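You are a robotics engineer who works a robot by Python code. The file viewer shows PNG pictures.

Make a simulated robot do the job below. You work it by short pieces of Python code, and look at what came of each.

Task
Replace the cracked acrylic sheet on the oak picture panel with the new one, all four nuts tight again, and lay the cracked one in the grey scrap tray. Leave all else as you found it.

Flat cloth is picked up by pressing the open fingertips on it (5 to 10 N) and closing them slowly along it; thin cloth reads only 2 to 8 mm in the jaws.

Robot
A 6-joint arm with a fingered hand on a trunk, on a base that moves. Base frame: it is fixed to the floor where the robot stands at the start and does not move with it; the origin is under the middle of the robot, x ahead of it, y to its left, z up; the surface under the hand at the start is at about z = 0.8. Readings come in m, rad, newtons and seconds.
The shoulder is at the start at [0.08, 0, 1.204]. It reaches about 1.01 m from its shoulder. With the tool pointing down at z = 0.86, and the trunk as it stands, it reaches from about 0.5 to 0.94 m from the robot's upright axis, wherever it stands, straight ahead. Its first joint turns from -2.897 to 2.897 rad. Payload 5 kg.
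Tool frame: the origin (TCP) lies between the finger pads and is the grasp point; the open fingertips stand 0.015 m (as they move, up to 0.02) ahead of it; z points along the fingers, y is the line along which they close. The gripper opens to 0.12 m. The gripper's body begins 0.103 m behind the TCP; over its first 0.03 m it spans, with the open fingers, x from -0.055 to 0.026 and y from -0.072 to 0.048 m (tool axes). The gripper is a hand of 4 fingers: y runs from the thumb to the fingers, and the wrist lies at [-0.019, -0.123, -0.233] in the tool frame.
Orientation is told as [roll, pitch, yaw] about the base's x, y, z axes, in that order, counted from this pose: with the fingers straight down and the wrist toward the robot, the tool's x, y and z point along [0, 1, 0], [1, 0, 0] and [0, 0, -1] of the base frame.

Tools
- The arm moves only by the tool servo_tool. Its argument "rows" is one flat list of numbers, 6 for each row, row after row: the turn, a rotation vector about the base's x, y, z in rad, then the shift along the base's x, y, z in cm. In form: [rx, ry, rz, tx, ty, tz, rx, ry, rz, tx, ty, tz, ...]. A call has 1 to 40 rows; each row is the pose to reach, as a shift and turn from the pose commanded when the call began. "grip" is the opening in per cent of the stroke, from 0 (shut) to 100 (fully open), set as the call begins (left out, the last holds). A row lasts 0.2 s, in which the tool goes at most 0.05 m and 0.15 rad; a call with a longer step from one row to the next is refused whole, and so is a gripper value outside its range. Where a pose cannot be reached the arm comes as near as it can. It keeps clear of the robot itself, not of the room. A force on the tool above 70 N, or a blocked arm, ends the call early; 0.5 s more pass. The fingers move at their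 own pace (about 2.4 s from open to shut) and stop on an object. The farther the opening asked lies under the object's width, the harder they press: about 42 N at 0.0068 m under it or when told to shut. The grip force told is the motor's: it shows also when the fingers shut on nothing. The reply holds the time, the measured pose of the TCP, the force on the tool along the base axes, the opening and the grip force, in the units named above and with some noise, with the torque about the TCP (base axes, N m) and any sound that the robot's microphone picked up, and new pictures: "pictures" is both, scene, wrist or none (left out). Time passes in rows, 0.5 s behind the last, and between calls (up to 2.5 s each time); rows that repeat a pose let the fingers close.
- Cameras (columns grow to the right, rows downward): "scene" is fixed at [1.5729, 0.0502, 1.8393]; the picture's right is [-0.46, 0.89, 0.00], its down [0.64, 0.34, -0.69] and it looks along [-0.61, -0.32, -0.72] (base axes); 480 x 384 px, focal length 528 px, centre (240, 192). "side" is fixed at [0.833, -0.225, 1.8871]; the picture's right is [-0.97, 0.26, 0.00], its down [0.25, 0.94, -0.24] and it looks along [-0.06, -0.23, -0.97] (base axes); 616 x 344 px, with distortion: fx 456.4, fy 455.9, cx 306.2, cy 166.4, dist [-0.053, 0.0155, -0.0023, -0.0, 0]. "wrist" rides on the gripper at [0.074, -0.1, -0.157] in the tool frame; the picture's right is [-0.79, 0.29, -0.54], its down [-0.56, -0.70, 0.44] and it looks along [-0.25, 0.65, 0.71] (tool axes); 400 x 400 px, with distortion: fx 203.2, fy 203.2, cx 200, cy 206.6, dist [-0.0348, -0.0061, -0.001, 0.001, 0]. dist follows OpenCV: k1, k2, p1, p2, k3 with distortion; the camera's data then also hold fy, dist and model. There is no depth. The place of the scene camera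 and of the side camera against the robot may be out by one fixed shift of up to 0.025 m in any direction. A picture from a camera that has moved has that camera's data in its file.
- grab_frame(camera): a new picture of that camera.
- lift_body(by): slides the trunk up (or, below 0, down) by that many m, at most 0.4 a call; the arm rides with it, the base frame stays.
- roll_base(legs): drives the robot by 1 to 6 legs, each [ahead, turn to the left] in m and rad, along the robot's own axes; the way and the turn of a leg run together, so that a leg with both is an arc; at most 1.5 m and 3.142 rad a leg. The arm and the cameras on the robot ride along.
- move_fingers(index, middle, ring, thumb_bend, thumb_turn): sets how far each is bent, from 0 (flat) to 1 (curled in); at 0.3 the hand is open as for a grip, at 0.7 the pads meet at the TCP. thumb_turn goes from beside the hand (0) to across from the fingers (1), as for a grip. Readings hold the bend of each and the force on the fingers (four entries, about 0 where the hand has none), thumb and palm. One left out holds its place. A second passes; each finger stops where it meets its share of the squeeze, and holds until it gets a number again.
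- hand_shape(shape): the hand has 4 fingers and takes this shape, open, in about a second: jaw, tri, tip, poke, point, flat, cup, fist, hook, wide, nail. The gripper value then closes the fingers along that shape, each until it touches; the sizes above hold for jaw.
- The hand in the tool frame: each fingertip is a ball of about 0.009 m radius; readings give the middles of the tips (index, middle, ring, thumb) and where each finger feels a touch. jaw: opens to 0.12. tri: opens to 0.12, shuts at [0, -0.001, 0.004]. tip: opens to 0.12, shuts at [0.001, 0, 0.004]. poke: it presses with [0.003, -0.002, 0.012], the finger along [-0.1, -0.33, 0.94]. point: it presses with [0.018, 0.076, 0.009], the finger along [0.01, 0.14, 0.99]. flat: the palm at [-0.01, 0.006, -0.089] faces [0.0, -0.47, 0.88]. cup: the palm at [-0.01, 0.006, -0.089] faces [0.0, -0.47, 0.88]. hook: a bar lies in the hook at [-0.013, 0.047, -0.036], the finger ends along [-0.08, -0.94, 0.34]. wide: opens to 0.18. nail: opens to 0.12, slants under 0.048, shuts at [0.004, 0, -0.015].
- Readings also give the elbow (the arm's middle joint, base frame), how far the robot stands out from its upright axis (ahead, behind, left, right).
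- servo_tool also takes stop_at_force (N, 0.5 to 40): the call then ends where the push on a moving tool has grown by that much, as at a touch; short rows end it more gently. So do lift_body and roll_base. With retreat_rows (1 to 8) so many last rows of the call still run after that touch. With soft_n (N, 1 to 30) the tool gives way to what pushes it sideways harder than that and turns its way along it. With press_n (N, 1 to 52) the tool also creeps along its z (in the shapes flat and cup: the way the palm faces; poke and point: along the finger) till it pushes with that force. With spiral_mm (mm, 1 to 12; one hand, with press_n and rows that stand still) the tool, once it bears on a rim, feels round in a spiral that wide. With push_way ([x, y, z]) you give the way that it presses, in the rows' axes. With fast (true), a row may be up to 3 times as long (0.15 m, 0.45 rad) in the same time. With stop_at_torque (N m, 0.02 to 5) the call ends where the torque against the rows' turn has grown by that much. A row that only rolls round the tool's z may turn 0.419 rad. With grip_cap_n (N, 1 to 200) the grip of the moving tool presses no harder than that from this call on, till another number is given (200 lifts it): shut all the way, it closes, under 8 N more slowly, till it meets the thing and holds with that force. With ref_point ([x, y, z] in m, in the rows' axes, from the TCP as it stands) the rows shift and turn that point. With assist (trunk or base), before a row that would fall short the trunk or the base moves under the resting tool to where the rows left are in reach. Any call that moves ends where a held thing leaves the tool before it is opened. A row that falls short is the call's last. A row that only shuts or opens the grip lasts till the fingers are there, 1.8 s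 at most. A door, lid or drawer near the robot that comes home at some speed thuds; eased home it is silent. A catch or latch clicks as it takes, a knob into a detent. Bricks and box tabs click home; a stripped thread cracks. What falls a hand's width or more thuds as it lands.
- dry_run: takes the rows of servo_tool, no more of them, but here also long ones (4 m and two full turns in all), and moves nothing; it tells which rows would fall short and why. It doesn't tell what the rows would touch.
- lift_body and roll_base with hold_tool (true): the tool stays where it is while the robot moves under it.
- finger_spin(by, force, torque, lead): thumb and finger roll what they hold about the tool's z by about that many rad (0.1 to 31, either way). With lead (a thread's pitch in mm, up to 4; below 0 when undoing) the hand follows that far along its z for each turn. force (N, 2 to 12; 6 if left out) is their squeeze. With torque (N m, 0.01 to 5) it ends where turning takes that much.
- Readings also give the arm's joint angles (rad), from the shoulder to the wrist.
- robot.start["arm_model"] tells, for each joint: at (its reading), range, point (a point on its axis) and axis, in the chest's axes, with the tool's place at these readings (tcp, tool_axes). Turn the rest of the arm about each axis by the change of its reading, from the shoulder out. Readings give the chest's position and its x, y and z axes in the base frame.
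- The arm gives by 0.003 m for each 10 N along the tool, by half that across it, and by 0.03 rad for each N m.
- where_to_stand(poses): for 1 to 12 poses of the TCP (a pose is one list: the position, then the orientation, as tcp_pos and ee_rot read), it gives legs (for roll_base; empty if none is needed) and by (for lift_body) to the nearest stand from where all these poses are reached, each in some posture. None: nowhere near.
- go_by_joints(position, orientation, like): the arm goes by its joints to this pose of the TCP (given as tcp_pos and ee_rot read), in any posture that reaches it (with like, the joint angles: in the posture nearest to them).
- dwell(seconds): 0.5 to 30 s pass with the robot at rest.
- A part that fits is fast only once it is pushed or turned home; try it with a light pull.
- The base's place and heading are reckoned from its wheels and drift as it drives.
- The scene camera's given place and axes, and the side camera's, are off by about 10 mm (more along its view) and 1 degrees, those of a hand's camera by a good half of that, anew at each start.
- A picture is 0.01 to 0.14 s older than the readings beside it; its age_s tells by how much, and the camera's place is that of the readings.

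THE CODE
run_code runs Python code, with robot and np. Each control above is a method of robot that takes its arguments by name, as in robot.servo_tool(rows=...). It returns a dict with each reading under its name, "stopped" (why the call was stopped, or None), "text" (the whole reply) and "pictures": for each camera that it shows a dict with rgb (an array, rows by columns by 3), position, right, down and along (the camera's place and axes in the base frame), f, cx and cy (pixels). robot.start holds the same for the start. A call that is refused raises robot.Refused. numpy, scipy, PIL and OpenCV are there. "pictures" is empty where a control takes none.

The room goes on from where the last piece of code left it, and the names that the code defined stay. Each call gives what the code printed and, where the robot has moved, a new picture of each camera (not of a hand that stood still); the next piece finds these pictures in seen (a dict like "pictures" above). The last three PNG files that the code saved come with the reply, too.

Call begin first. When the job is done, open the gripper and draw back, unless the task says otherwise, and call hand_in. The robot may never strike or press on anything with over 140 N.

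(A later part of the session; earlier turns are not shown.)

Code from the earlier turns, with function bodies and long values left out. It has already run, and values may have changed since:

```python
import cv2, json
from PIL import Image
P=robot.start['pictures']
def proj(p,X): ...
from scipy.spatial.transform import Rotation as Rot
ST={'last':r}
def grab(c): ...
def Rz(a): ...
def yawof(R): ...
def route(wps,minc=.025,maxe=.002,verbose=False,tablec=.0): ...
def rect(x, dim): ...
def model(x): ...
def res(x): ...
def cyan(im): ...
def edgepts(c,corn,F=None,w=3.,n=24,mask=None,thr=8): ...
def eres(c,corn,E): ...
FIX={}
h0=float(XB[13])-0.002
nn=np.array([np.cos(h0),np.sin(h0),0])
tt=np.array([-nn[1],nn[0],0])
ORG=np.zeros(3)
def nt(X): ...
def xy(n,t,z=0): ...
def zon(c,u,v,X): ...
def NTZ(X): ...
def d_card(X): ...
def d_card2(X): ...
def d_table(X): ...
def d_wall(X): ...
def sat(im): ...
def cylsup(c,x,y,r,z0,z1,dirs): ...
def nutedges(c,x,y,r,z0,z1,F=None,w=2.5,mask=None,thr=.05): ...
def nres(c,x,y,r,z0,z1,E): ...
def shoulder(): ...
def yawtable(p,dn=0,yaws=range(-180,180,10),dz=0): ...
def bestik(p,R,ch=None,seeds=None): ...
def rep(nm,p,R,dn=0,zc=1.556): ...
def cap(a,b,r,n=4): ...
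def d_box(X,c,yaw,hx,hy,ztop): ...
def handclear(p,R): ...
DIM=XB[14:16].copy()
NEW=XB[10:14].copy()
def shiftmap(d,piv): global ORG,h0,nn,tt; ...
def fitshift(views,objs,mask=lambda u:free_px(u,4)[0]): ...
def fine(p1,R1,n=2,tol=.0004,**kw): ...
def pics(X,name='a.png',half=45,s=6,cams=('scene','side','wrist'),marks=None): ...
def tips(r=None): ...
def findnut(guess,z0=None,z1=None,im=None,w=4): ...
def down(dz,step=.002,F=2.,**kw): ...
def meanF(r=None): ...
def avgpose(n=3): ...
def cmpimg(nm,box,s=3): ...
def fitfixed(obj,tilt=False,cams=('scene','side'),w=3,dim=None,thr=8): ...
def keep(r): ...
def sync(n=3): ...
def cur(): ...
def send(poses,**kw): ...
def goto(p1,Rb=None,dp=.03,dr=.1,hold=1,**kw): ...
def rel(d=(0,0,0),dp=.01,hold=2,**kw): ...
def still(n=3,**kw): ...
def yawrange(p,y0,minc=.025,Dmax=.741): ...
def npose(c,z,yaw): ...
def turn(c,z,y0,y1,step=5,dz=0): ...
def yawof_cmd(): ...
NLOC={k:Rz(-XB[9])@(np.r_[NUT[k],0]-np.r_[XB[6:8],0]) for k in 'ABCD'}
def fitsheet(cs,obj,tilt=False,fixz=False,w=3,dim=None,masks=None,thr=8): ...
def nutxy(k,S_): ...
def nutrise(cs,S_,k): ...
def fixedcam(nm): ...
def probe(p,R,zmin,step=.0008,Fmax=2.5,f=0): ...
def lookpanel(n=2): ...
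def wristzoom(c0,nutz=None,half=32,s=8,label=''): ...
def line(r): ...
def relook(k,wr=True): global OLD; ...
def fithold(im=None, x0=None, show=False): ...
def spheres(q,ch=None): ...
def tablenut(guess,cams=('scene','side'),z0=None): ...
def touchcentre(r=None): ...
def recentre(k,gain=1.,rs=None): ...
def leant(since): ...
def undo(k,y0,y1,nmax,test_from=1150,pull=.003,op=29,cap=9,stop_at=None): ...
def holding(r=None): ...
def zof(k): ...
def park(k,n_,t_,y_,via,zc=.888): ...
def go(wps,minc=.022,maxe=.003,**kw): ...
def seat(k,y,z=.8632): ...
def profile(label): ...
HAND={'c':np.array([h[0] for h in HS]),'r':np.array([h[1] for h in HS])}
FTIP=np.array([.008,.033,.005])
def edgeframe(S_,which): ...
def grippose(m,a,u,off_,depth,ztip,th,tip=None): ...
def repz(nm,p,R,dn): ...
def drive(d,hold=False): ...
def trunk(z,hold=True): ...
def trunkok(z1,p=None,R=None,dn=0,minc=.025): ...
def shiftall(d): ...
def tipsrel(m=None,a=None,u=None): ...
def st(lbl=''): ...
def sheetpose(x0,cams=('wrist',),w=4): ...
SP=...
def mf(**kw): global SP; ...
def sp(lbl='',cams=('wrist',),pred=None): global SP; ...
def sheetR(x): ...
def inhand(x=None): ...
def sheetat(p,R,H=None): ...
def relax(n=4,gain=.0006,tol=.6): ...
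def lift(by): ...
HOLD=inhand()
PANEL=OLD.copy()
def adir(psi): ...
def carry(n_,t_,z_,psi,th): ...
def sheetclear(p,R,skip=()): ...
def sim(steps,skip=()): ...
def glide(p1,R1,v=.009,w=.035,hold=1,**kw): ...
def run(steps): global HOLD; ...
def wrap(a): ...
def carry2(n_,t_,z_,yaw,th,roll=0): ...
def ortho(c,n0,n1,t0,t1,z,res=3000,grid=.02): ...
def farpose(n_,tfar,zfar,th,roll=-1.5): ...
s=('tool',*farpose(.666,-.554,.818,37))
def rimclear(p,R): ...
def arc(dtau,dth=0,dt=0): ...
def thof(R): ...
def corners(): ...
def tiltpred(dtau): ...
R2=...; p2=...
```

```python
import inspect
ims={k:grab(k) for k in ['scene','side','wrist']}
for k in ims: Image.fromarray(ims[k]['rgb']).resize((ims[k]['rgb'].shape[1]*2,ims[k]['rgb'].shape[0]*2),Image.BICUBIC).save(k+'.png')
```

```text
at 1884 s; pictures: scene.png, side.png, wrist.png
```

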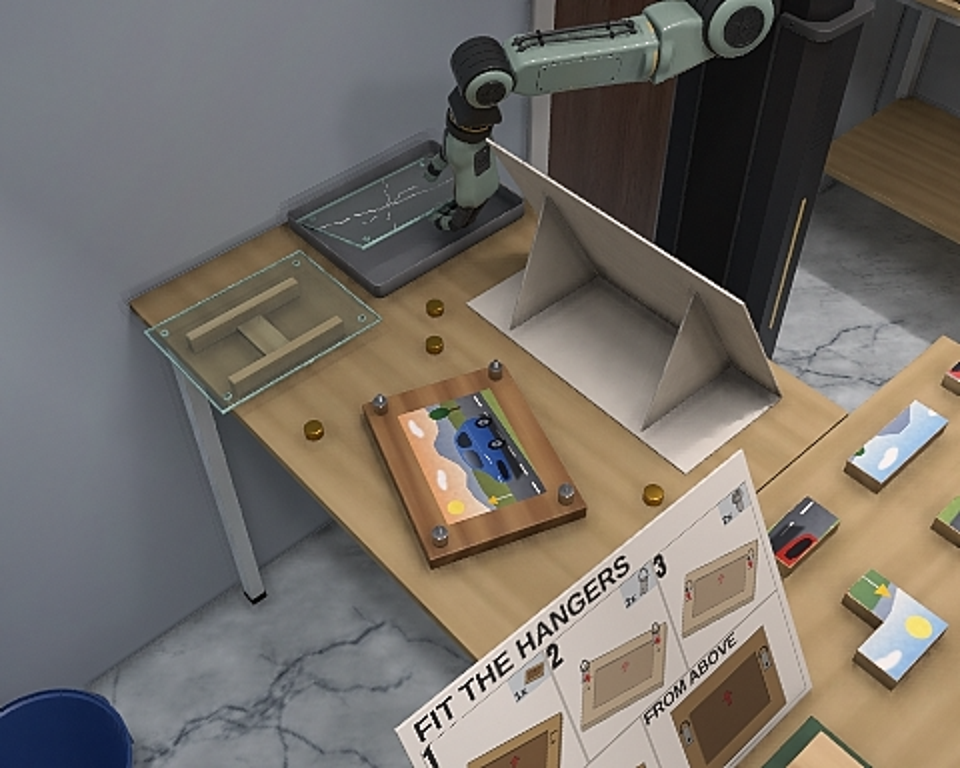

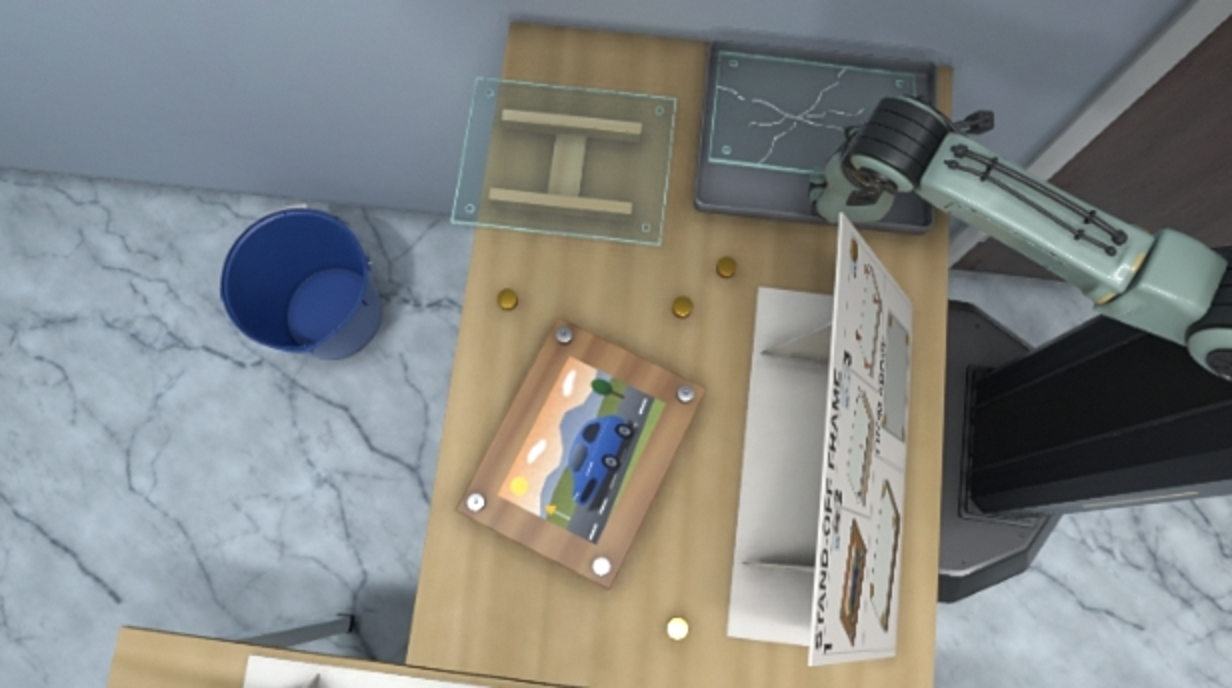

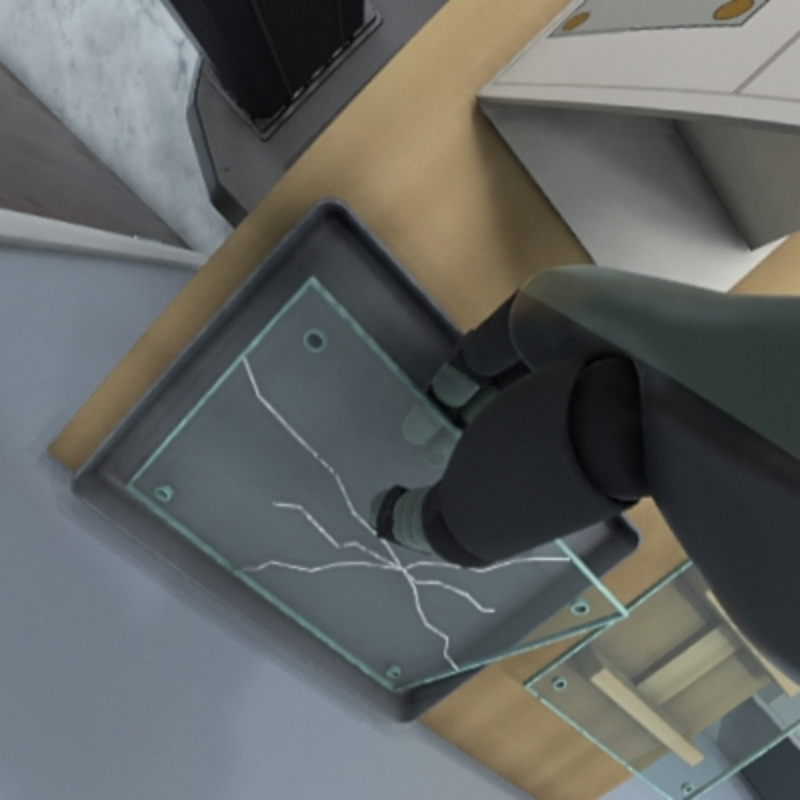

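```python
sp('now');print([nt(c).round(3) for c in rect(SP,DIM)]);print([nt(c).round(3) for c in tips()])
for a in [(.06,6,0),(.09,12,0),(.11,18,0),(.13,24,0),(.15,30,0)]:
    p,R=arc(*a);ti_=np.array(ST['last']['fingertips'])
    print(a,thof(R).round(1),'rim',rimclear(p,R).round(4),route([(p,R)],minc=.015)[:2],[nt(p+R@x).round(3) for x in ti_])
```

```text
now sheet (array([ 0.4715, -0.6669,  0.8397,  2.7772, -0.3304, -0.0049]), [119], 0.05) [0.8713 0.8068 0.8081 0.8725]
[array([ 0.801, -0.375,  0.871]), array([ 0.798, -0.563,  0.807]), array([ 0.538, -0.559,  0.808]), array([ 0.542, -0.371,  0.873])]
[array([ 0.621, -0.393,  0.857]), array([ 0.647, -0.388,  0.857]), array([ 0.668, -0.379,  0.857]), array([ 0.637, -0.417,  0.894])]
(0.06, 6, 0) 42.9 rim 0.0142 (True, {'card': (0.036, 'wrist'), 'card2': (0.572, 'fore'), 'table': (0.035, 'tip'), 'wall': (0.16, 'tip')}) [array([ 0.619, -0.39 ,  0.847]), array([ 0.645, -0.384,  0.848]), array([ 0.667, -0.375,  0.849]), array([ 0.636, -0.417,  0.882])]
(0.09, 12, 0) 48.8 rim 0.0141 (True, {'card': (0.04, 'wrist'), 'card2': (0.574, 'fore'), 'table': (0.03, 'tip'), 'wall': (0.158, 'tip')}) [array([ 0.619, -0.388,  0.842]), array([ 0.645, -0.383,  0.843]), array([ 0.667, -0.375,  0.845]), array([ 0.636, -0.419,  0.873])]
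(0.11, 18, 0) 54.7 rim 0.0157 (True, {'card': (0.041, 'hand'), 'card2': (0.576, 'fore'), 'table': (0.027, 'tip'), 'wall': (0.144, 'cam')}) [array([ 0.619, -0.388,  0.839]), array([ 0.645, -0.382,  0.84 ]), array([ 0.667, -0.374,  0.843]), array([ 0.636, -0.422,  0.867])]
(0.13, 24, 0) 60.6 rim 0.0167 (True, {'card': (0.041, 'hand'), 'card2': (0.576, 'fore'), 'table': (0.023, 'tip'), 'wall': (0.122, 'cam')}) [array([ 0.619, -0.387,  0.835]), array([ 0.645, -0.382,  0.837]), array([ 0.667, -0.374,  0.841]), array([ 0.636, -0.424,  0.859])]
(0.15, 30, 0) 66.4 rim 0.0176 (True, {'card': (0.042, 'hand'), 'card2': (0.577, 'fore'), 'table': (0.02, 'tip'), 'wall': (0.1, 'cam')}) [array([ 0.619, -0.387,  0.832]), array([ 0.645, -0.382,  0.834]), array([ 0.667, -0.374,  0.839]), array([ 0.636, -0.426,  0.852])]
at 1884 s; pictures: none, as the robot has not moved
```

```python
t0=ST['last']['t']
for a in [(.06,7,0),(.04,7,0.002)]:
    p,R=arc(*a);ok,w,_=route([(p,R)],minc=.02);print(a,ok,w,rimclear(p,R))
    assert ok and rimclear(p,R)>.006
    pr=tiltpred(a[0]*.8)
    r=glide(p,R,v=.005,w=.025,hold=3);print('F',meanF().round(1),r['finger forces'],r.get('touch'))
    sp('arc',pred=pr);print([nt(c).round(3) for c in rect(SP,DIM)]);print([nt(c).round(3) for c in tips()],thof(cur()[1]))
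    if r['stopped'] or leant(t0) or np.linalg.norm(meanF())>4: break
```

```text
(0.06, 7, 0) True {'card': (0.038, 'wrist'), 'card2': (0.573, 'fore'), 'table': (0.035, 'tip'), 'wall': (0.159, 'tip')} 0.015027126083241216
F [-0.3  0.6 -1. ] [1.1, 0.0, 0.1, 0.1, 0.0, 0.1] [[0.0091, 0.032, -0.0173], None, None, None]
arc sheet (array([ 0.4713, -0.6707,  0.8365,  2.8071, -0.2824, -0.0078]), [100], 0.06) [0.8632 0.8079 0.8099 0.8652]
[array([ 0.799, -0.374,  0.863]), array([ 0.802, -0.564,  0.808]), array([ 0.542, -0.568,  0.81 ]), array([ 0.54 , -0.377,  0.865])]
[array([ 0.627, -0.394,  0.852]), array([ 0.645, -0.386,  0.847]), array([ 0.667, -0.378,  0.848]), array([ 0.636, -0.42 ,  0.881])] 43.906735914013964
(0.04, 7, 0.002) True {'card': (0.046, 'hand'), 'card2': (0.586, 'fore'), 'table': (0.03, 'tip'), 'wall': (0.16, 'tip')} 0.013390427594869416
F [ 0.1  0.5 -1.2] [1.4, 0.0, 0.0, 0.1, 0.0, 0.0] [[0.0076, 0.0281, -0.008], None, None, None]
arc sheet (array([ 0.472 , -0.6751,  0.8353,  2.8053, -0.2756, -0.0012]), [106], 0.06) [0.8622 0.8081 0.8084 0.8625]
[array([ 0.802, -0.378,  0.862]), array([ 0.804, -0.569,  0.808]), array([ 0.544, -0.572,  0.808]), array([ 0.542, -0.381,  0.862])]
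[array([ 0.627, -0.389,  0.846]), array([ 0.646, -0.38 ,  0.841]), array([ 0.669, -0.373,  0.844]), array([ 0.637, -0.418,  0.87 ])] 50.80738856175221
at 1888 s; pictures: scene, wrist, side
```

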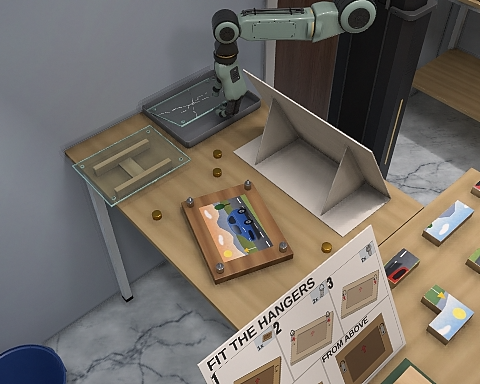

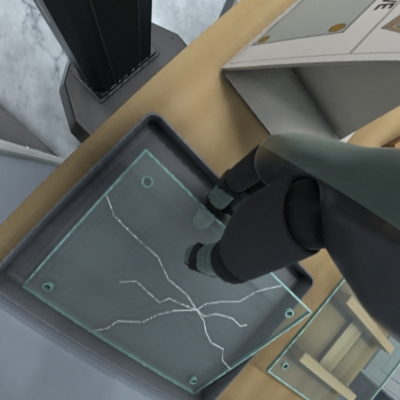

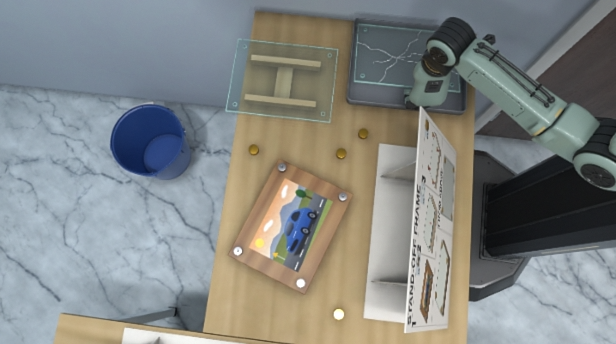

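```python
print(ST['last']['bend'],ST['last']['fingertips'])
X=xy(.66,-.46,.83)
tl=[]
for nm in ['scene','side']:
    im=grab(nm);c=dict(FIX[nm],rgb=im['rgb']);u=proj(c,X)[0];h=85;sc=4
    A=np.array([[sc,0,(h-u[0])*sc],[0,sc,(h-u[1])*sc]])
    a=cv2.warpAffine(np.ascontiguousarray(im['rgb']),A,(int(2*h*sc),)*2,flags=cv2.INTER_CUBIC)[100:600]
    b=cv2.warpAffine(np.ascontiguousarray(P[nm]['rgb']),A,(int(2*h*sc),)*2,flags=cv2.INTER_CUBIC)[100:600]
    tl.append(np.vstack([a,b]))
Image.fromarray(np.hstack(tl)).save('a.png')
for a in [(.05,0,0.002),(.09,3,0.003),(.11,5,0.005),(.13,8,0.007),(.14,12,0.009)]:
    p,R=arc(*a);ti_=np.array(ST['last']['fingertips'])
    print(a,thof(R).round(1),'rim',rimclear(p,R).round(4),route([(p,R)],minc=.015)[:2],[nt(p+R@x).round(3) for x in ti_])
```

```text
[0.57, 0.52, 0.51, 0.71, 1.0] [[0.0074, 0.0286, 0.0036], [-0.0134, 0.036, 0.0046], [-0.0368, 0.0372, 0.0001], [0.0011, -0.0099, 0.0042]]
(0.05, 0, 0.002) 50.8 rim 0.0039 (True, {'card': (0.045, 'hand'), 'card2': (0.588, 'fore'), 'table': (0.02, 'tip'), 'wall': (0.163, 'tip')}) [array([ 0.625, -0.385,  0.838]), array([ 0.645, -0.376,  0.832]), array([ 0.668, -0.369,  0.835]), array([ 0.636, -0.414,  0.862])]
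(0.09, 3, 0.003) 53.8 rim -0.0009 (True, {'card': (0.047, 'hand'), 'card2': (0.591, 'fore'), 'table': (0.013, 'tip'), 'wall': (0.156, 'cam')}) [array([ 0.625, -0.383,  0.83 ]), array([ 0.645, -0.374,  0.825]), array([ 0.668, -0.367,  0.829]), array([ 0.636, -0.413,  0.853])]
(0.11, 5, 0.005) 55.7 rim -0.0039 (True, {'card': (0.048, 'hand'), 'card2': (0.592, 'fore'), 'table': (0.01, 'tip'), 'wall': (0.151, 'cam')}) [array([ 0.625, -0.38 ,  0.827]), array([ 0.645, -0.371,  0.822]), array([ 0.668, -0.364,  0.826]), array([ 0.636, -0.411,  0.848])]
(0.13, 8, 0.007) 58.6 rim -0.0062 (True, {'card': (0.049, 'hand'), 'card2': (0.592, 'fore'), 'table': (0.007, 'tip'), 'wall': (0.143, 'cam')}) [array([ 0.625, -0.378,  0.823]), array([ 0.645, -0.369,  0.819]), array([ 0.668, -0.362,  0.823]), array([ 0.636, -0.41 ,  0.843])]
(0.14, 12, 0.009) 62.5 rim -0.0071 (True, {'card': (0.05, 'hand'), 'card2': (0.59, 'upper'), 'table': (0.006, 'tip'), 'wall': (0.13, 'cam')}) [array([ 0.625, -0.376,  0.821]), array([ 0.645, -0.366,  0.818]), array([ 0.668, -0.36 ,  0.822]), array([ 0.636, -0.409,  0.838])]
at 1888 s; pictures: a.png
```

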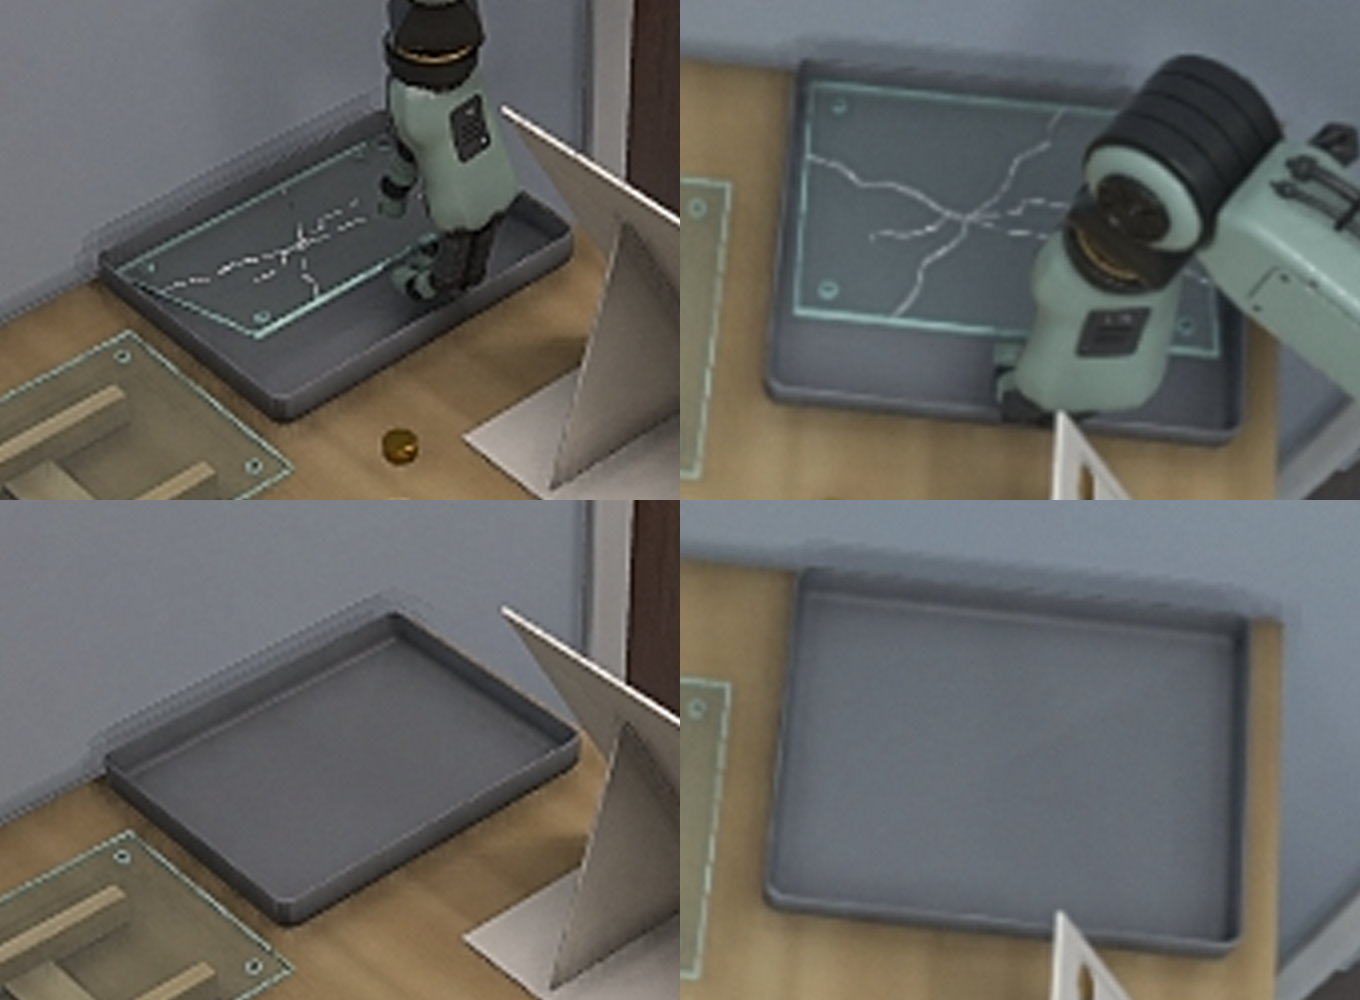

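```python
print(np.c_[HAND['c'],HAND['r']].round(3)[np.argsort(-HAND['c'][:,2])][:40])
def pivot(dth,dpsi,dz=0,dt=0,pt=None):
    p,R=cur();pt=np.array(pt if pt is not None else ST['last']['fingertips'][0]);X=p+R@pt
    R2=Rot.from_rotvec(nn*np.radians(dth)).as_matrix()@R;R2=Rz(np.radians(dpsi))@R2
    return X+tt*dt+[0,0,dz]-R2@pt,R2
for a in [(10,-3,-.003,0),(18,-6,-.006,0.002),(25,-8,-.01,.004),(25,-8,-.014,.026)]:
    p,R=pivot(*a);ti_=np.array(ST['last']['fingertips'])
    print(a,thof(R).round(1),'rim',rimclear(p+tt*.005,R).round(4),route([(p,R)],minc=.015),[nt(p+R@x).round(3) for x in ti_])
```

```text
[[ 0.008  0.033  0.005  0.009]
 [-0.014  0.033  0.005  0.009]
 [-0.035  0.033  0.005  0.009]
 [ 0.008  0.04  -0.004  0.009]
 [-0.014  0.04  -0.004  0.009]
 [-0.035  0.04  -0.004  0.009]
 [ 0.007  0.021 -0.013  0.009]
 [ 0.008  0.047 -0.013  0.01 ]
 [-0.014  0.047 -0.013  0.01 ]
 [-0.035  0.047 -0.013  0.01 ]
 [-0.035  0.047 -0.013  0.009]
 [-0.014  0.047 -0.013  0.009]
 [ 0.008  0.047 -0.013  0.009]
 [ 0.006  0.014 -0.019  0.009]
 [-0.014  0.053 -0.023  0.01 ]
 [ 0.008  0.049 -0.023  0.01 ]
 [-0.035  0.049 -0.023  0.01 ]
 [ 0.006  0.007 -0.024  0.009]
 [ 0.005  0.    -0.03   0.009]
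 [ 0.005  0.    -0.03   0.011]
 [-0.035  0.051 -0.034  0.01 ]
 [ 0.008  0.051 -0.034  0.01 ]
 [-0.014  0.059 -0.034  0.01 ]
 [ 0.004 -0.009 -0.04   0.011]
 [-0.014  0.065 -0.044  0.01 ]
 [ 0.008  0.053 -0.044  0.011]
 [-0.014  0.065 -0.044  0.011]
 [ 0.008  0.053 -0.044  0.01 ]
 [-0.035  0.053 -0.044  0.01 ]
 [-0.035  0.053 -0.044  0.011]
 [ 0.003 -0.017 -0.05   0.011]
 [ 0.002 -0.026 -0.06   0.016]
 [ 0.002 -0.026 -0.06   0.011]
 [ 0.008  0.049 -0.063  0.011]
 [-0.035  0.049 -0.063  0.011]
 [-0.014  0.057 -0.063  0.011]
 [ 0.001 -0.029 -0.081  0.016]
 [-0.014  0.048 -0.081  0.011]
 [ 0.008  0.044 -0.081  0.011]
 [-0.035  0.044 -0.081  0.011]]
(10, -3, -0.003, 0) 60.6 rim 0.0154 (True, {'card': (0.057, 'hand'), 'card2': (0.59, 'upper'), 'table': (0.028, 'tip'), 'wall': (0.129, 'cam')}, array([ 0.7073, -0.1084,  0.    ,  1.7195,  0.1211, -1.6833, -2.4063])) [array([ 0.625, -0.388,  0.844]), array([ 0.646, -0.38 ,  0.84 ]), array([ 0.668, -0.375,  0.844]), array([ 0.635, -0.421,  0.862])]
(18, -6, -0.006, 0.002) 68.3 rim 0.0173 (True, {'card': (0.055, 'hand'), 'card2': (0.59, 'upper'), 'table': (0.026, 'hand'), 'wall': (0.099, 'wrist')}, array([ 0.7944, -0.0504,  0.    ,  1.638 ,  0.2259, -1.7542, -2.4262])) [array([ 0.625, -0.386,  0.841]), array([ 0.646, -0.379,  0.838]), array([ 0.669, -0.375,  0.844]), array([ 0.633, -0.422,  0.855])]
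(25, -8, -0.01, 0.004) 74.8 rim 0.0158 (True, {'card': (0.056, 'hand'), 'card2': (0.59, 'upper'), 'table': (0.022, 'hand'), 'wall': (0.068, 'wrist')}, array([ 0.8636,  0.0013,  0.    ,  1.5451,  0.3117, -1.8027, -2.4492])) [array([ 0.625, -0.384,  0.837]), array([ 0.646, -0.377,  0.836]), array([ 0.669, -0.375,  0.842]), array([ 0.631, -0.422,  0.846])]
(25, -8, -0.014, 0.026) 74.8 rim -0.0 (True, {'card': (0.051, 'hand'), 'card2': (0.59, 'upper'), 'table': (0.018, 'hand'), 'wall': (0.09, 'wrist')}, array([ 0.8254, -0.039 ,  0.    ,  1.5774,  0.3204, -1.7831, -2.4145])) [array([ 0.625, -0.362,  0.833]), array([ 0.646, -0.355,  0.832]), array([ 0.669, -0.353,  0.838]), array([ 0.631, -0.4  ,  0.842])]
at 1888 s; pictures: none, as the robot has not moved
```

```python
t0=ST['last']['t']
keep(robot.move_fingers(thumb_bend=.5,middle=.555,ring=.555));keep(robot.dwell(seconds=.6));r=ST['last'];print(r['bend'],r['finger forces'],r['fingertips'])
pt=[.0074,.0286,.0036]
for a in [(9,-3,-.004,0.001),(8,-3,-.004,0.002),(7,-2,-.004,.002)]:
    p,R=pivot(*a,pt=pt);ok,w,_=route([(p,R)],minc=.02);print(a,ok,w,rimclear(p+tt*.005,R))
    assert ok
    r=glide(p,R,v=.005,w=.025,hold=3);print('F',meanF().round(1),r['finger forces'],r.get('touch'))
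    sp('arc',pred=tiltpred(.02));print([nt(c).round(3) for c in rect(SP,DIM)]);print([nt(c).round(3) for c in tips()],thof(cur()[1]))
    if r['stopped'] or leant(t0) or np.linalg.norm(meanF())>4: break
pics(xy(.66,-.39,.84),half=60,s=4)
```

```text
[0.53, 0.55, 0.54, 0.51, 1.0] [0.0, 0.4, 0.7, 0.0, 0.0, 0.0] [[0.0082, 0.0336, 0.0045], [-0.0139, 0.0311, 0.0045], [-0.0353, 0.0328, 0.0], [0.0002, -0.0403, 0.0042]]
(9, -3, -0.004, 0.001) True {'card': (0.055, 'hand'), 'card2': (0.59, 'upper'), 'table': (0.027, 'hand'), 'wall': (0.131, 'tip')} 0.013371043358502267
F [ 0.2  0.2 -1. ] [0.1, 0.1, 1.3, 0.1, 0.1, 0.0] [None, None, [-0.034, 0.0255, -0.007], None]
arc sheet (array([ 0.4724, -0.6758,  0.8371,  2.8085, -0.2666, -0.0258]), [84], 0.04) [0.86   0.8076 0.8143 0.8666]
[array([ 0.802, -0.377,  0.86 ]), array([ 0.804, -0.569,  0.808]), array([ 0.545, -0.574,  0.814]), array([ 0.543, -0.382,  0.867])]
[array([ 0.625, -0.385,  0.84 ]), array([ 0.647, -0.384,  0.84 ]), array([ 0.665, -0.38 ,  0.846]), array([ 0.638, -0.447,  0.877])] 59.62504198825862
(8, -3, -0.004, 0.002) True {'card': (0.069, 'hand'), 'card2': (0.59, 'upper'), 'table': (0.024, 'hand'), 'wall': (0.105, 'wrist')} 0.014657763988890368
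F [ 0.1  0.5 -1.2] [0.1, 0.1, 1.4, 0.0, 0.0, 0.1] [None, None, [-0.0358, 0.0312, -0.0075], None]
arc sheet (array([ 0.4738, -0.6812,  0.835 ,  2.8043, -0.25  , -0.0129]), [72], 0.04) [0.8579 0.8088 0.8121 0.8612]
[array([ 0.806, -0.382,  0.858]), array([ 0.807, -0.575,  0.809]), array([ 0.548, -0.578,  0.812]), array([ 0.546, -0.385,  0.861])]
[array([ 0.626, -0.382,  0.834]), array([ 0.648, -0.382,  0.836]), array([ 0.67 , -0.378,  0.842]), array([ 0.635, -0.449,  0.864])] 67.46593040062908
(7, -2, -0.004, 0.002) True {'card': (0.076, 'hand'), 'card2': (0.592, 'upper'), 'table': (0.019, 'tip'), 'wall': (0.073, 'wrist')} 0.013547890493939457
F [ 0.1  0.4 -0.7] [0.1, 1.4, 0.5, 0.0, 0.0, 0.0] [None, [-0.0148, 0.0247, -0.0014], [-0.036, 0.025, -0.0005], None]
arc sheet (array([ 0.4778, -0.6663,  0.8392,  2.8127, -0.188 , -0.0616]), [64], 0.04) [0.8498 0.8127 0.8286 0.8657]
[array([ 0.804, -0.364,  0.85 ]), array([ 0.806, -0.559,  0.813]), array([ 0.547, -0.565,  0.829]), array([ 0.545, -0.37 ,  0.866])]
[array([ 0.626, -0.379,  0.832]), array([ 0.647, -0.383,  0.835]), array([ 0.67 , -0.379,  0.839]), array([ 0.632, -0.451,  0.853])] 74.30902493908296
at 1898 s; pictures: scene, wrist, side, a.png
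```

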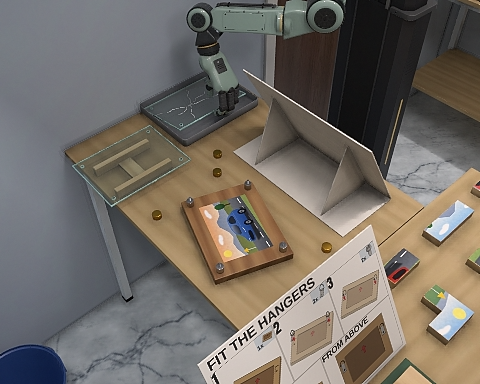

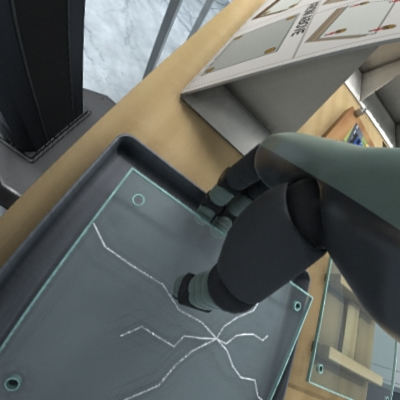

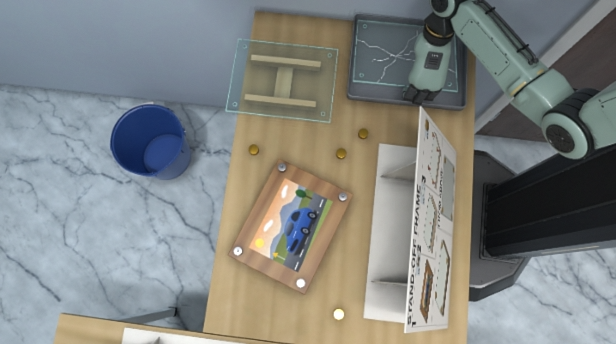

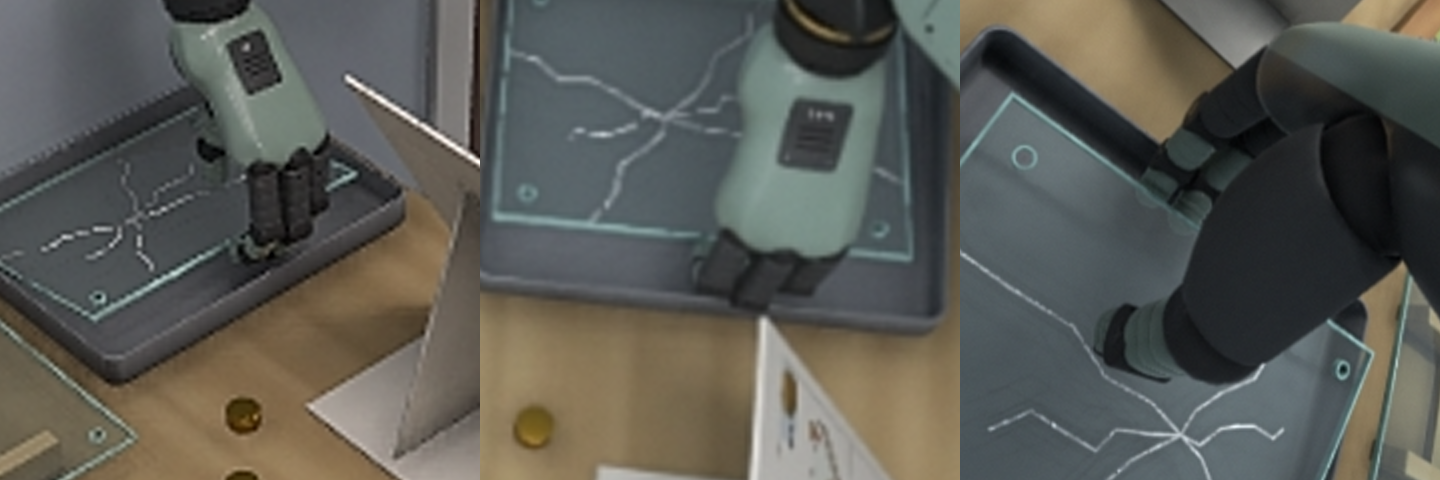

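```python
x0=np.array([0.4738,-0.6812,0.829,2.8043,-0.2,0.0])
f=fitfixed(x0,tilt=True,w=4);print(f,[nt(c).round(3) for c in rect(f[0],DIM)])
X=xy(.66,-.46,.83)
tl=[]
for nm in ['scene','side']:
    im=grab(nm);c=dict(FIX[nm],rgb=im['rgb']);u=proj(c,X)[0];h=85;sc=4
    A=np.array([[sc,0,(h-u[0])*sc],[0,sc,(h-u[1])*sc]])
    a=cv2.warpAffine(np.ascontiguousarray(im['rgb']),A,(int(2*h*sc),)*2,flags=cv2.INTER_CUBIC)
    b=cv2.warpAffine(np.ascontiguousarray(P[nm]['rgb']),A,(int(2*h*sc),)*2,flags=cv2.INTER_CUBIC)
    M=np.array([xy(n_,t_,.832) for n_ in np.linspace(.518,.811,8) for t_ in (-.336,-.564)])
    for m in proj(c,M):
        for I in (a,b): cv2.circle(I,tuple(int(round(v)) for v in A@np.r_[m,1]),2,(255,0,0),-1)
    for m in proj(c,rect(f[0],DIM)): cv2.circle(a,tuple(int(round(v)) for v in A@np.r_[m,1]),2,(255,255,0),-1)
    tl.append(np.vstack([a[100:600],b[100:600]]))
Image.fromarray(np.hstack(tl)).save('a.png')
```

```text
(array([ 0.4685, -0.686 ,  0.8265,  2.809 , -0.1899,  0.0033]), [48, 58], 0.08) [array([ 0.802, -0.387,  0.846]), array([ 0.805, -0.582,  0.808]), array([ 0.545, -0.586,  0.807]), array([ 0.542, -0.391,  0.845])]
at 1898 s; pictures: a.png
```

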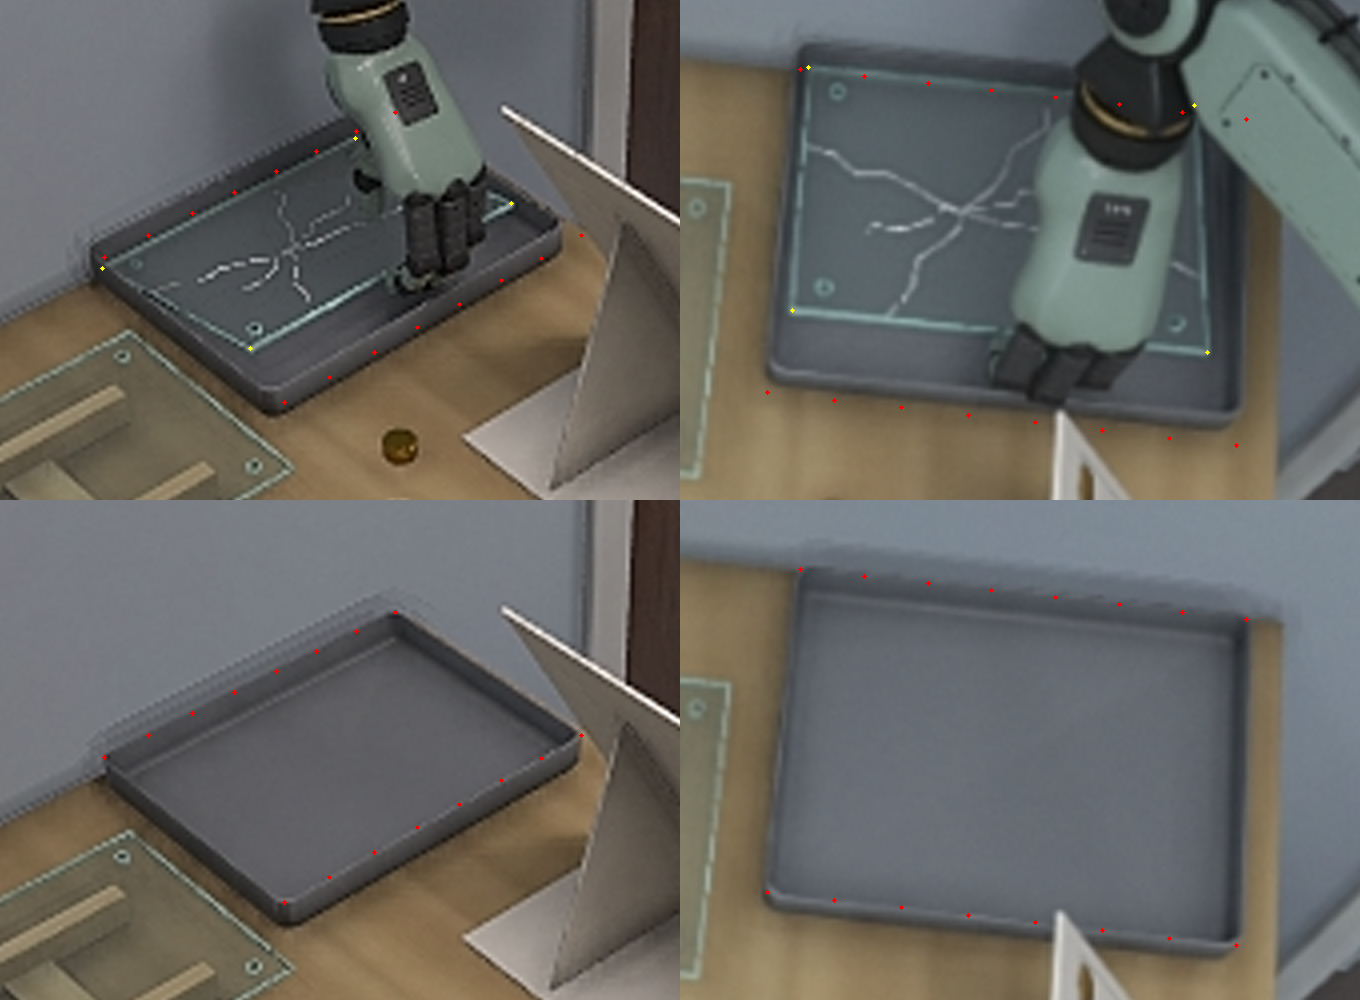

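```python
t0=ST['last']['t']
for d in [(0.0015,-.004),(.002,-.002),(.003,0),(.003,0.001),(.002,.002)]:
    p,R=cur();r=glide(p+tt*d[0]+[0,0,d[1]],R,v=.001,hold=3);print('F',meanF().round(1),r['finger forces'],r.get('touch'));print([nt(c).round(3) for c in tips()])
    if r['stopped'] or leant(t0) or np.linalg.norm(meanF())>4 or max(r['finger forces'])<.35: break
x0=f[0].copy()
pics(xy(.66,-.42,.83),half=70,s=3.5)
```

```text
F [0.  0.1 0.7] [0.0, 5.8, 0.6, 0.0, 0.0, 0.1] [None, [-0.018, 0.0527, -0.005], [-0.0318, 0.025, 0.0013], None]
[array([ 0.625, -0.376,  0.827]), array([ 0.649, -0.38 ,  0.829]), array([ 0.665, -0.377,  0.835]), array([ 0.632, -0.448,  0.848])]
F [-0.3 -1.3  2.6] [0.7, 8.6, 4.2, 0.0, 0.0, 0.1] [[0.0056, 0.0299, -0.0005], [-0.0079, 0.0586, -0.0041], [-0.0349, 0.0302, 0.0011], None]
[array([ 0.626, -0.374,  0.827]), array([ 0.644, -0.374,  0.827]), array([ 0.669, -0.372,  0.832]), array([ 0.633, -0.447,  0.847])]
F [-0.2  0.2  0.4] [0.1, 2.0, 1.3, 0.0, 0.0, 0.0] [None, [-0.0213, 0.055, -0.0061], [-0.0361, 0.0221, -0.0089], None]
[array([ 0.625, -0.371,  0.826]), array([ 0.652, -0.375,  0.828]), array([ 0.666, -0.38 ,  0.837]), array([ 0.632, -0.444,  0.847])]
F [ 0.3 -0.1  1.1] [0.0, 3.8, 1.9, 0.0, 0.0, 0.0] [None, [-0.0117, 0.0599, -0.0051], [-0.0379, 0.0279, -0.0034], None]
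[array([ 0.625, -0.37 ,  0.827]), array([ 0.647, -0.369,  0.828]), array([ 0.67 , -0.368,  0.835]), array([ 0.632, -0.442,  0.847])]
F [-0.2  0.2  0.6] [0.1, 1.4, 0.0, 0.0, 0.0, 0.0] [None, [-0.0202, 0.0272, 0.0019], None, None]
[array([ 0.626, -0.368,  0.827]), array([ 0.654, -0.37 ,  0.826]), array([ 0.671, -0.365,  0.832]), array([ 0.633, -0.44 ,  0.848])]
at 1909 s; pictures: scene, wrist, side, a.png
```

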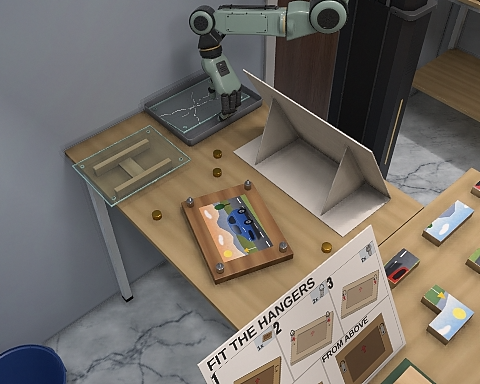

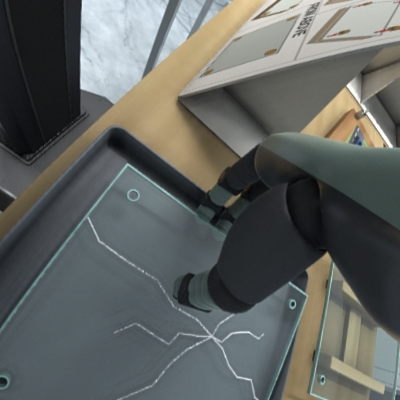

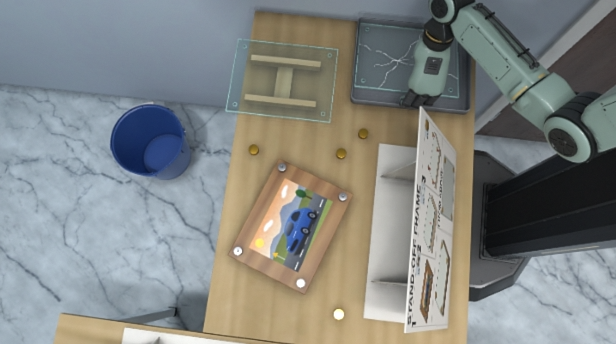

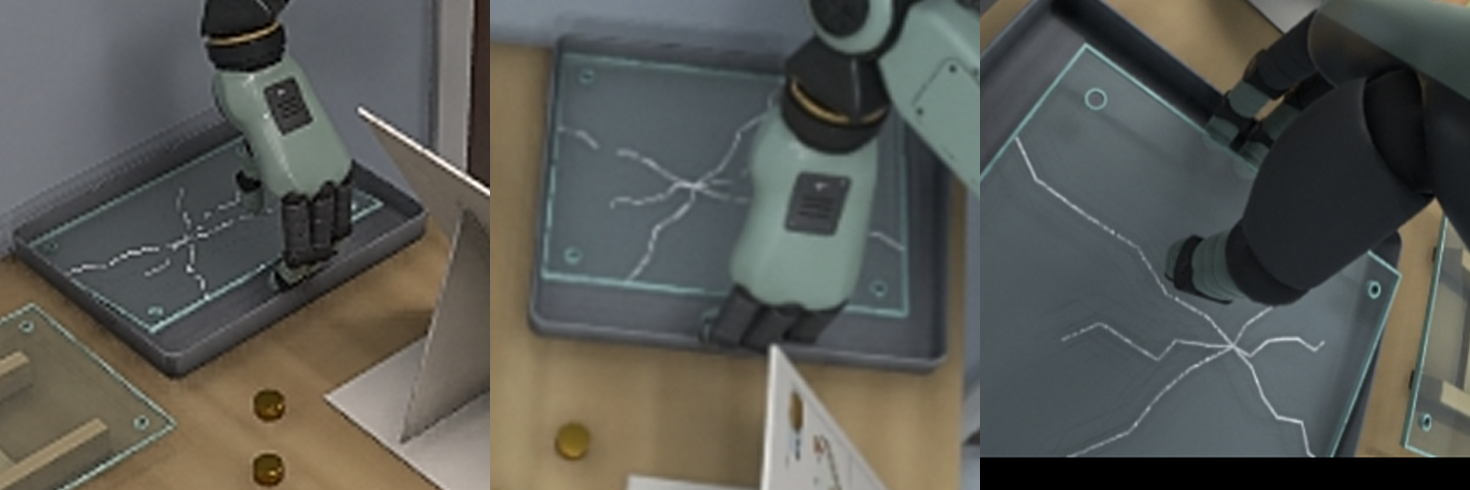

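```python
t0=ST['last']['t']
p,R=cur();r=glide(p+tt*.009+[0,0,.005],R,v=.004,hold=3);print('F',meanF().round(1),r['finger forces'],r.get('touch'));print([nt(c).round(3) for c in tips()])
x0=f[0].copy();x0[2]=.812;x0[4]=-.03;x0[:3]+=tt*.01
g=fitfixed(x0,tilt=True,w=6);print(g,[nt(c).round(3) for c in rect(g[0],DIM)])
pics(xy(.66,-.42,.83),half=70,s=3.5)
```

```text
F [ 0.2  0.5 -0.2] [0.0, 0.1, 0.0, 0.0, 0.0, 0.0] None
[array([ 0.626, -0.358,  0.832]), array([ 0.656, -0.364,  0.83 ]), array([ 0.671, -0.361,  0.841]), array([ 0.633, -0.431,  0.853])]
(array([ 0.4657, -0.6768,  0.8085,  2.8218, -0.0135,  0.0132]), [17, 11], 0.02) [array([ 0.795, -0.376,  0.812]), array([ 0.8  , -0.574,  0.809]), array([ 0.541, -0.581,  0.806]), array([ 0.535, -0.383,  0.808])]
at 1910 s; pictures: scene, wrist, side, a.png
```

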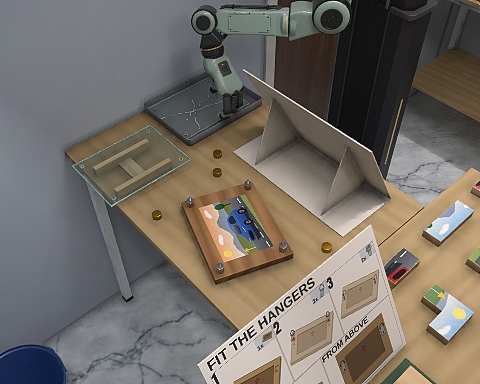

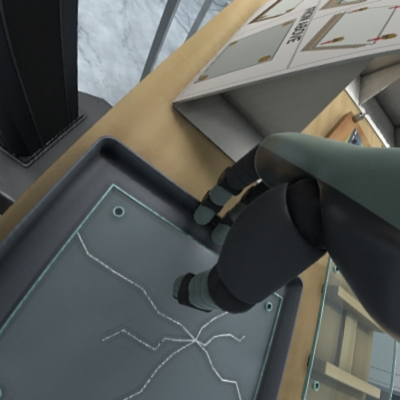

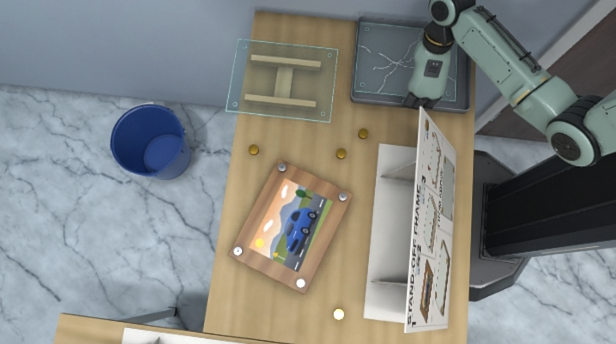

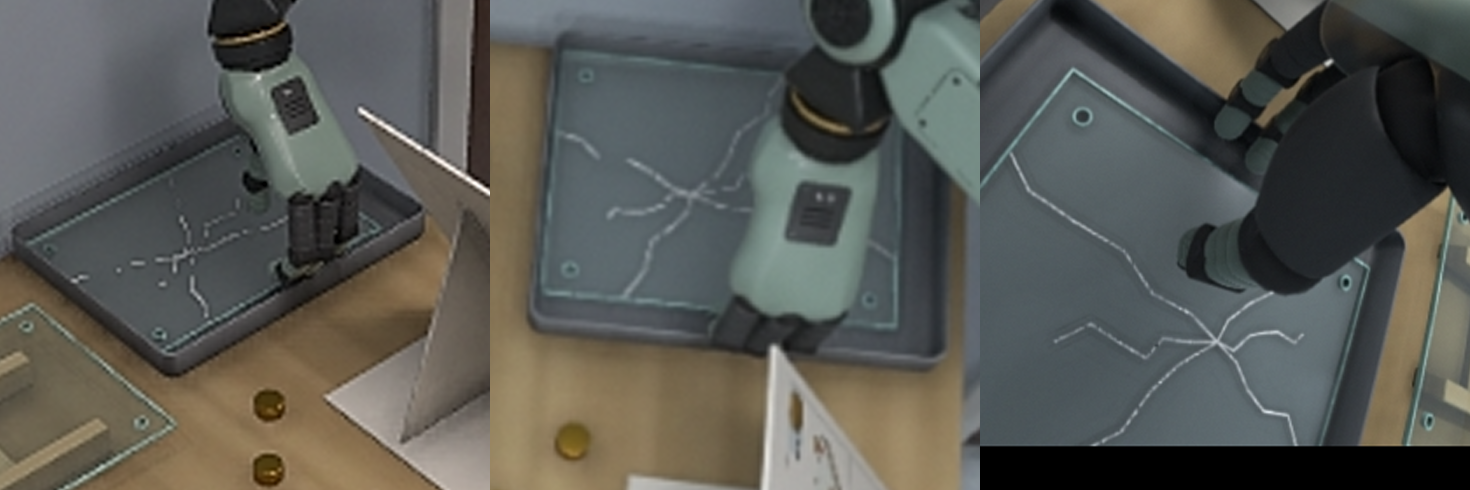

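```python
HOLDold=HOLD;HOLD=None
p,R=cur();go([(p+[0,0,.03]-tt*.008,R),(p+[0,0,.075]-tt*.015,R)],minc=.03,dp=.015)
for i in range(4):
    r=keep(robot.dwell(seconds=.5));print(r['bend'],r['fingertips'])
print(NLOC,NEW,PANEL,FTIP,HOLDold)
```

```text
route True {'card': (0.061, 'hand'), 'card2': (0.592, 'upper'), 'table': (0.035, 'tip'), 'wall': (0.079, 'wrist')}
[0.53, 0.53, 0.56, 0.51, 1.0] [[0.008, 0.0346, 0.0045], [-0.0215, 0.0298, 0.01], [-0.0372, 0.0306, -0.0005], [0.0002, -0.0403, 0.0042]]
[0.53, 0.53, 0.56, 0.51, 1.0] [[0.008, 0.0346, 0.0045], [-0.0215, 0.0298, 0.01], [-0.0372, 0.0306, -0.0005], [0.0002, -0.0403, 0.0042]]
[0.53, 0.53, 0.56, 0.51, 1.0] [[0.008, 0.0346, 0.0045], [-0.0215, 0.0298, 0.01], [-0.0372, 0.0306, -0.0005], [0.0002, -0.0403, 0.0042]]
[0.53, 0.53, 0.56, 0.51, 1.0] [[0.008, 0.0346, 0.0045], [-0.0215, 0.0298, 0.01], [-0.0372, 0.0306, -0.0005], [0.0002, -0.0403, 0.0042]]
{'A': array([-0.1102, -0.0801,  0.    ]), 'B': array([-0.1102,  0.0801,  0.    ]), 'C': array([0.1095, 0.0796, 0.    ]), 'D': array([ 0.1096, -0.0799,  0.    ])} [ 0.7933 -0.6857  0.8328 -0.3458] [ 0.8519 -0.3235  0.8472  0.8892] [0.008 0.033 0.005] (array([-0.0234,  0.0085,  0.08  ]), array([[ 0.986 ,  0.1314,  0.1029],
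       [ 0.1223, -0.1499, -0.9811],
       [-0.1135,  0.9799, -0.1638]]))
at 1915 s; pictures: scene, wrist, side
```

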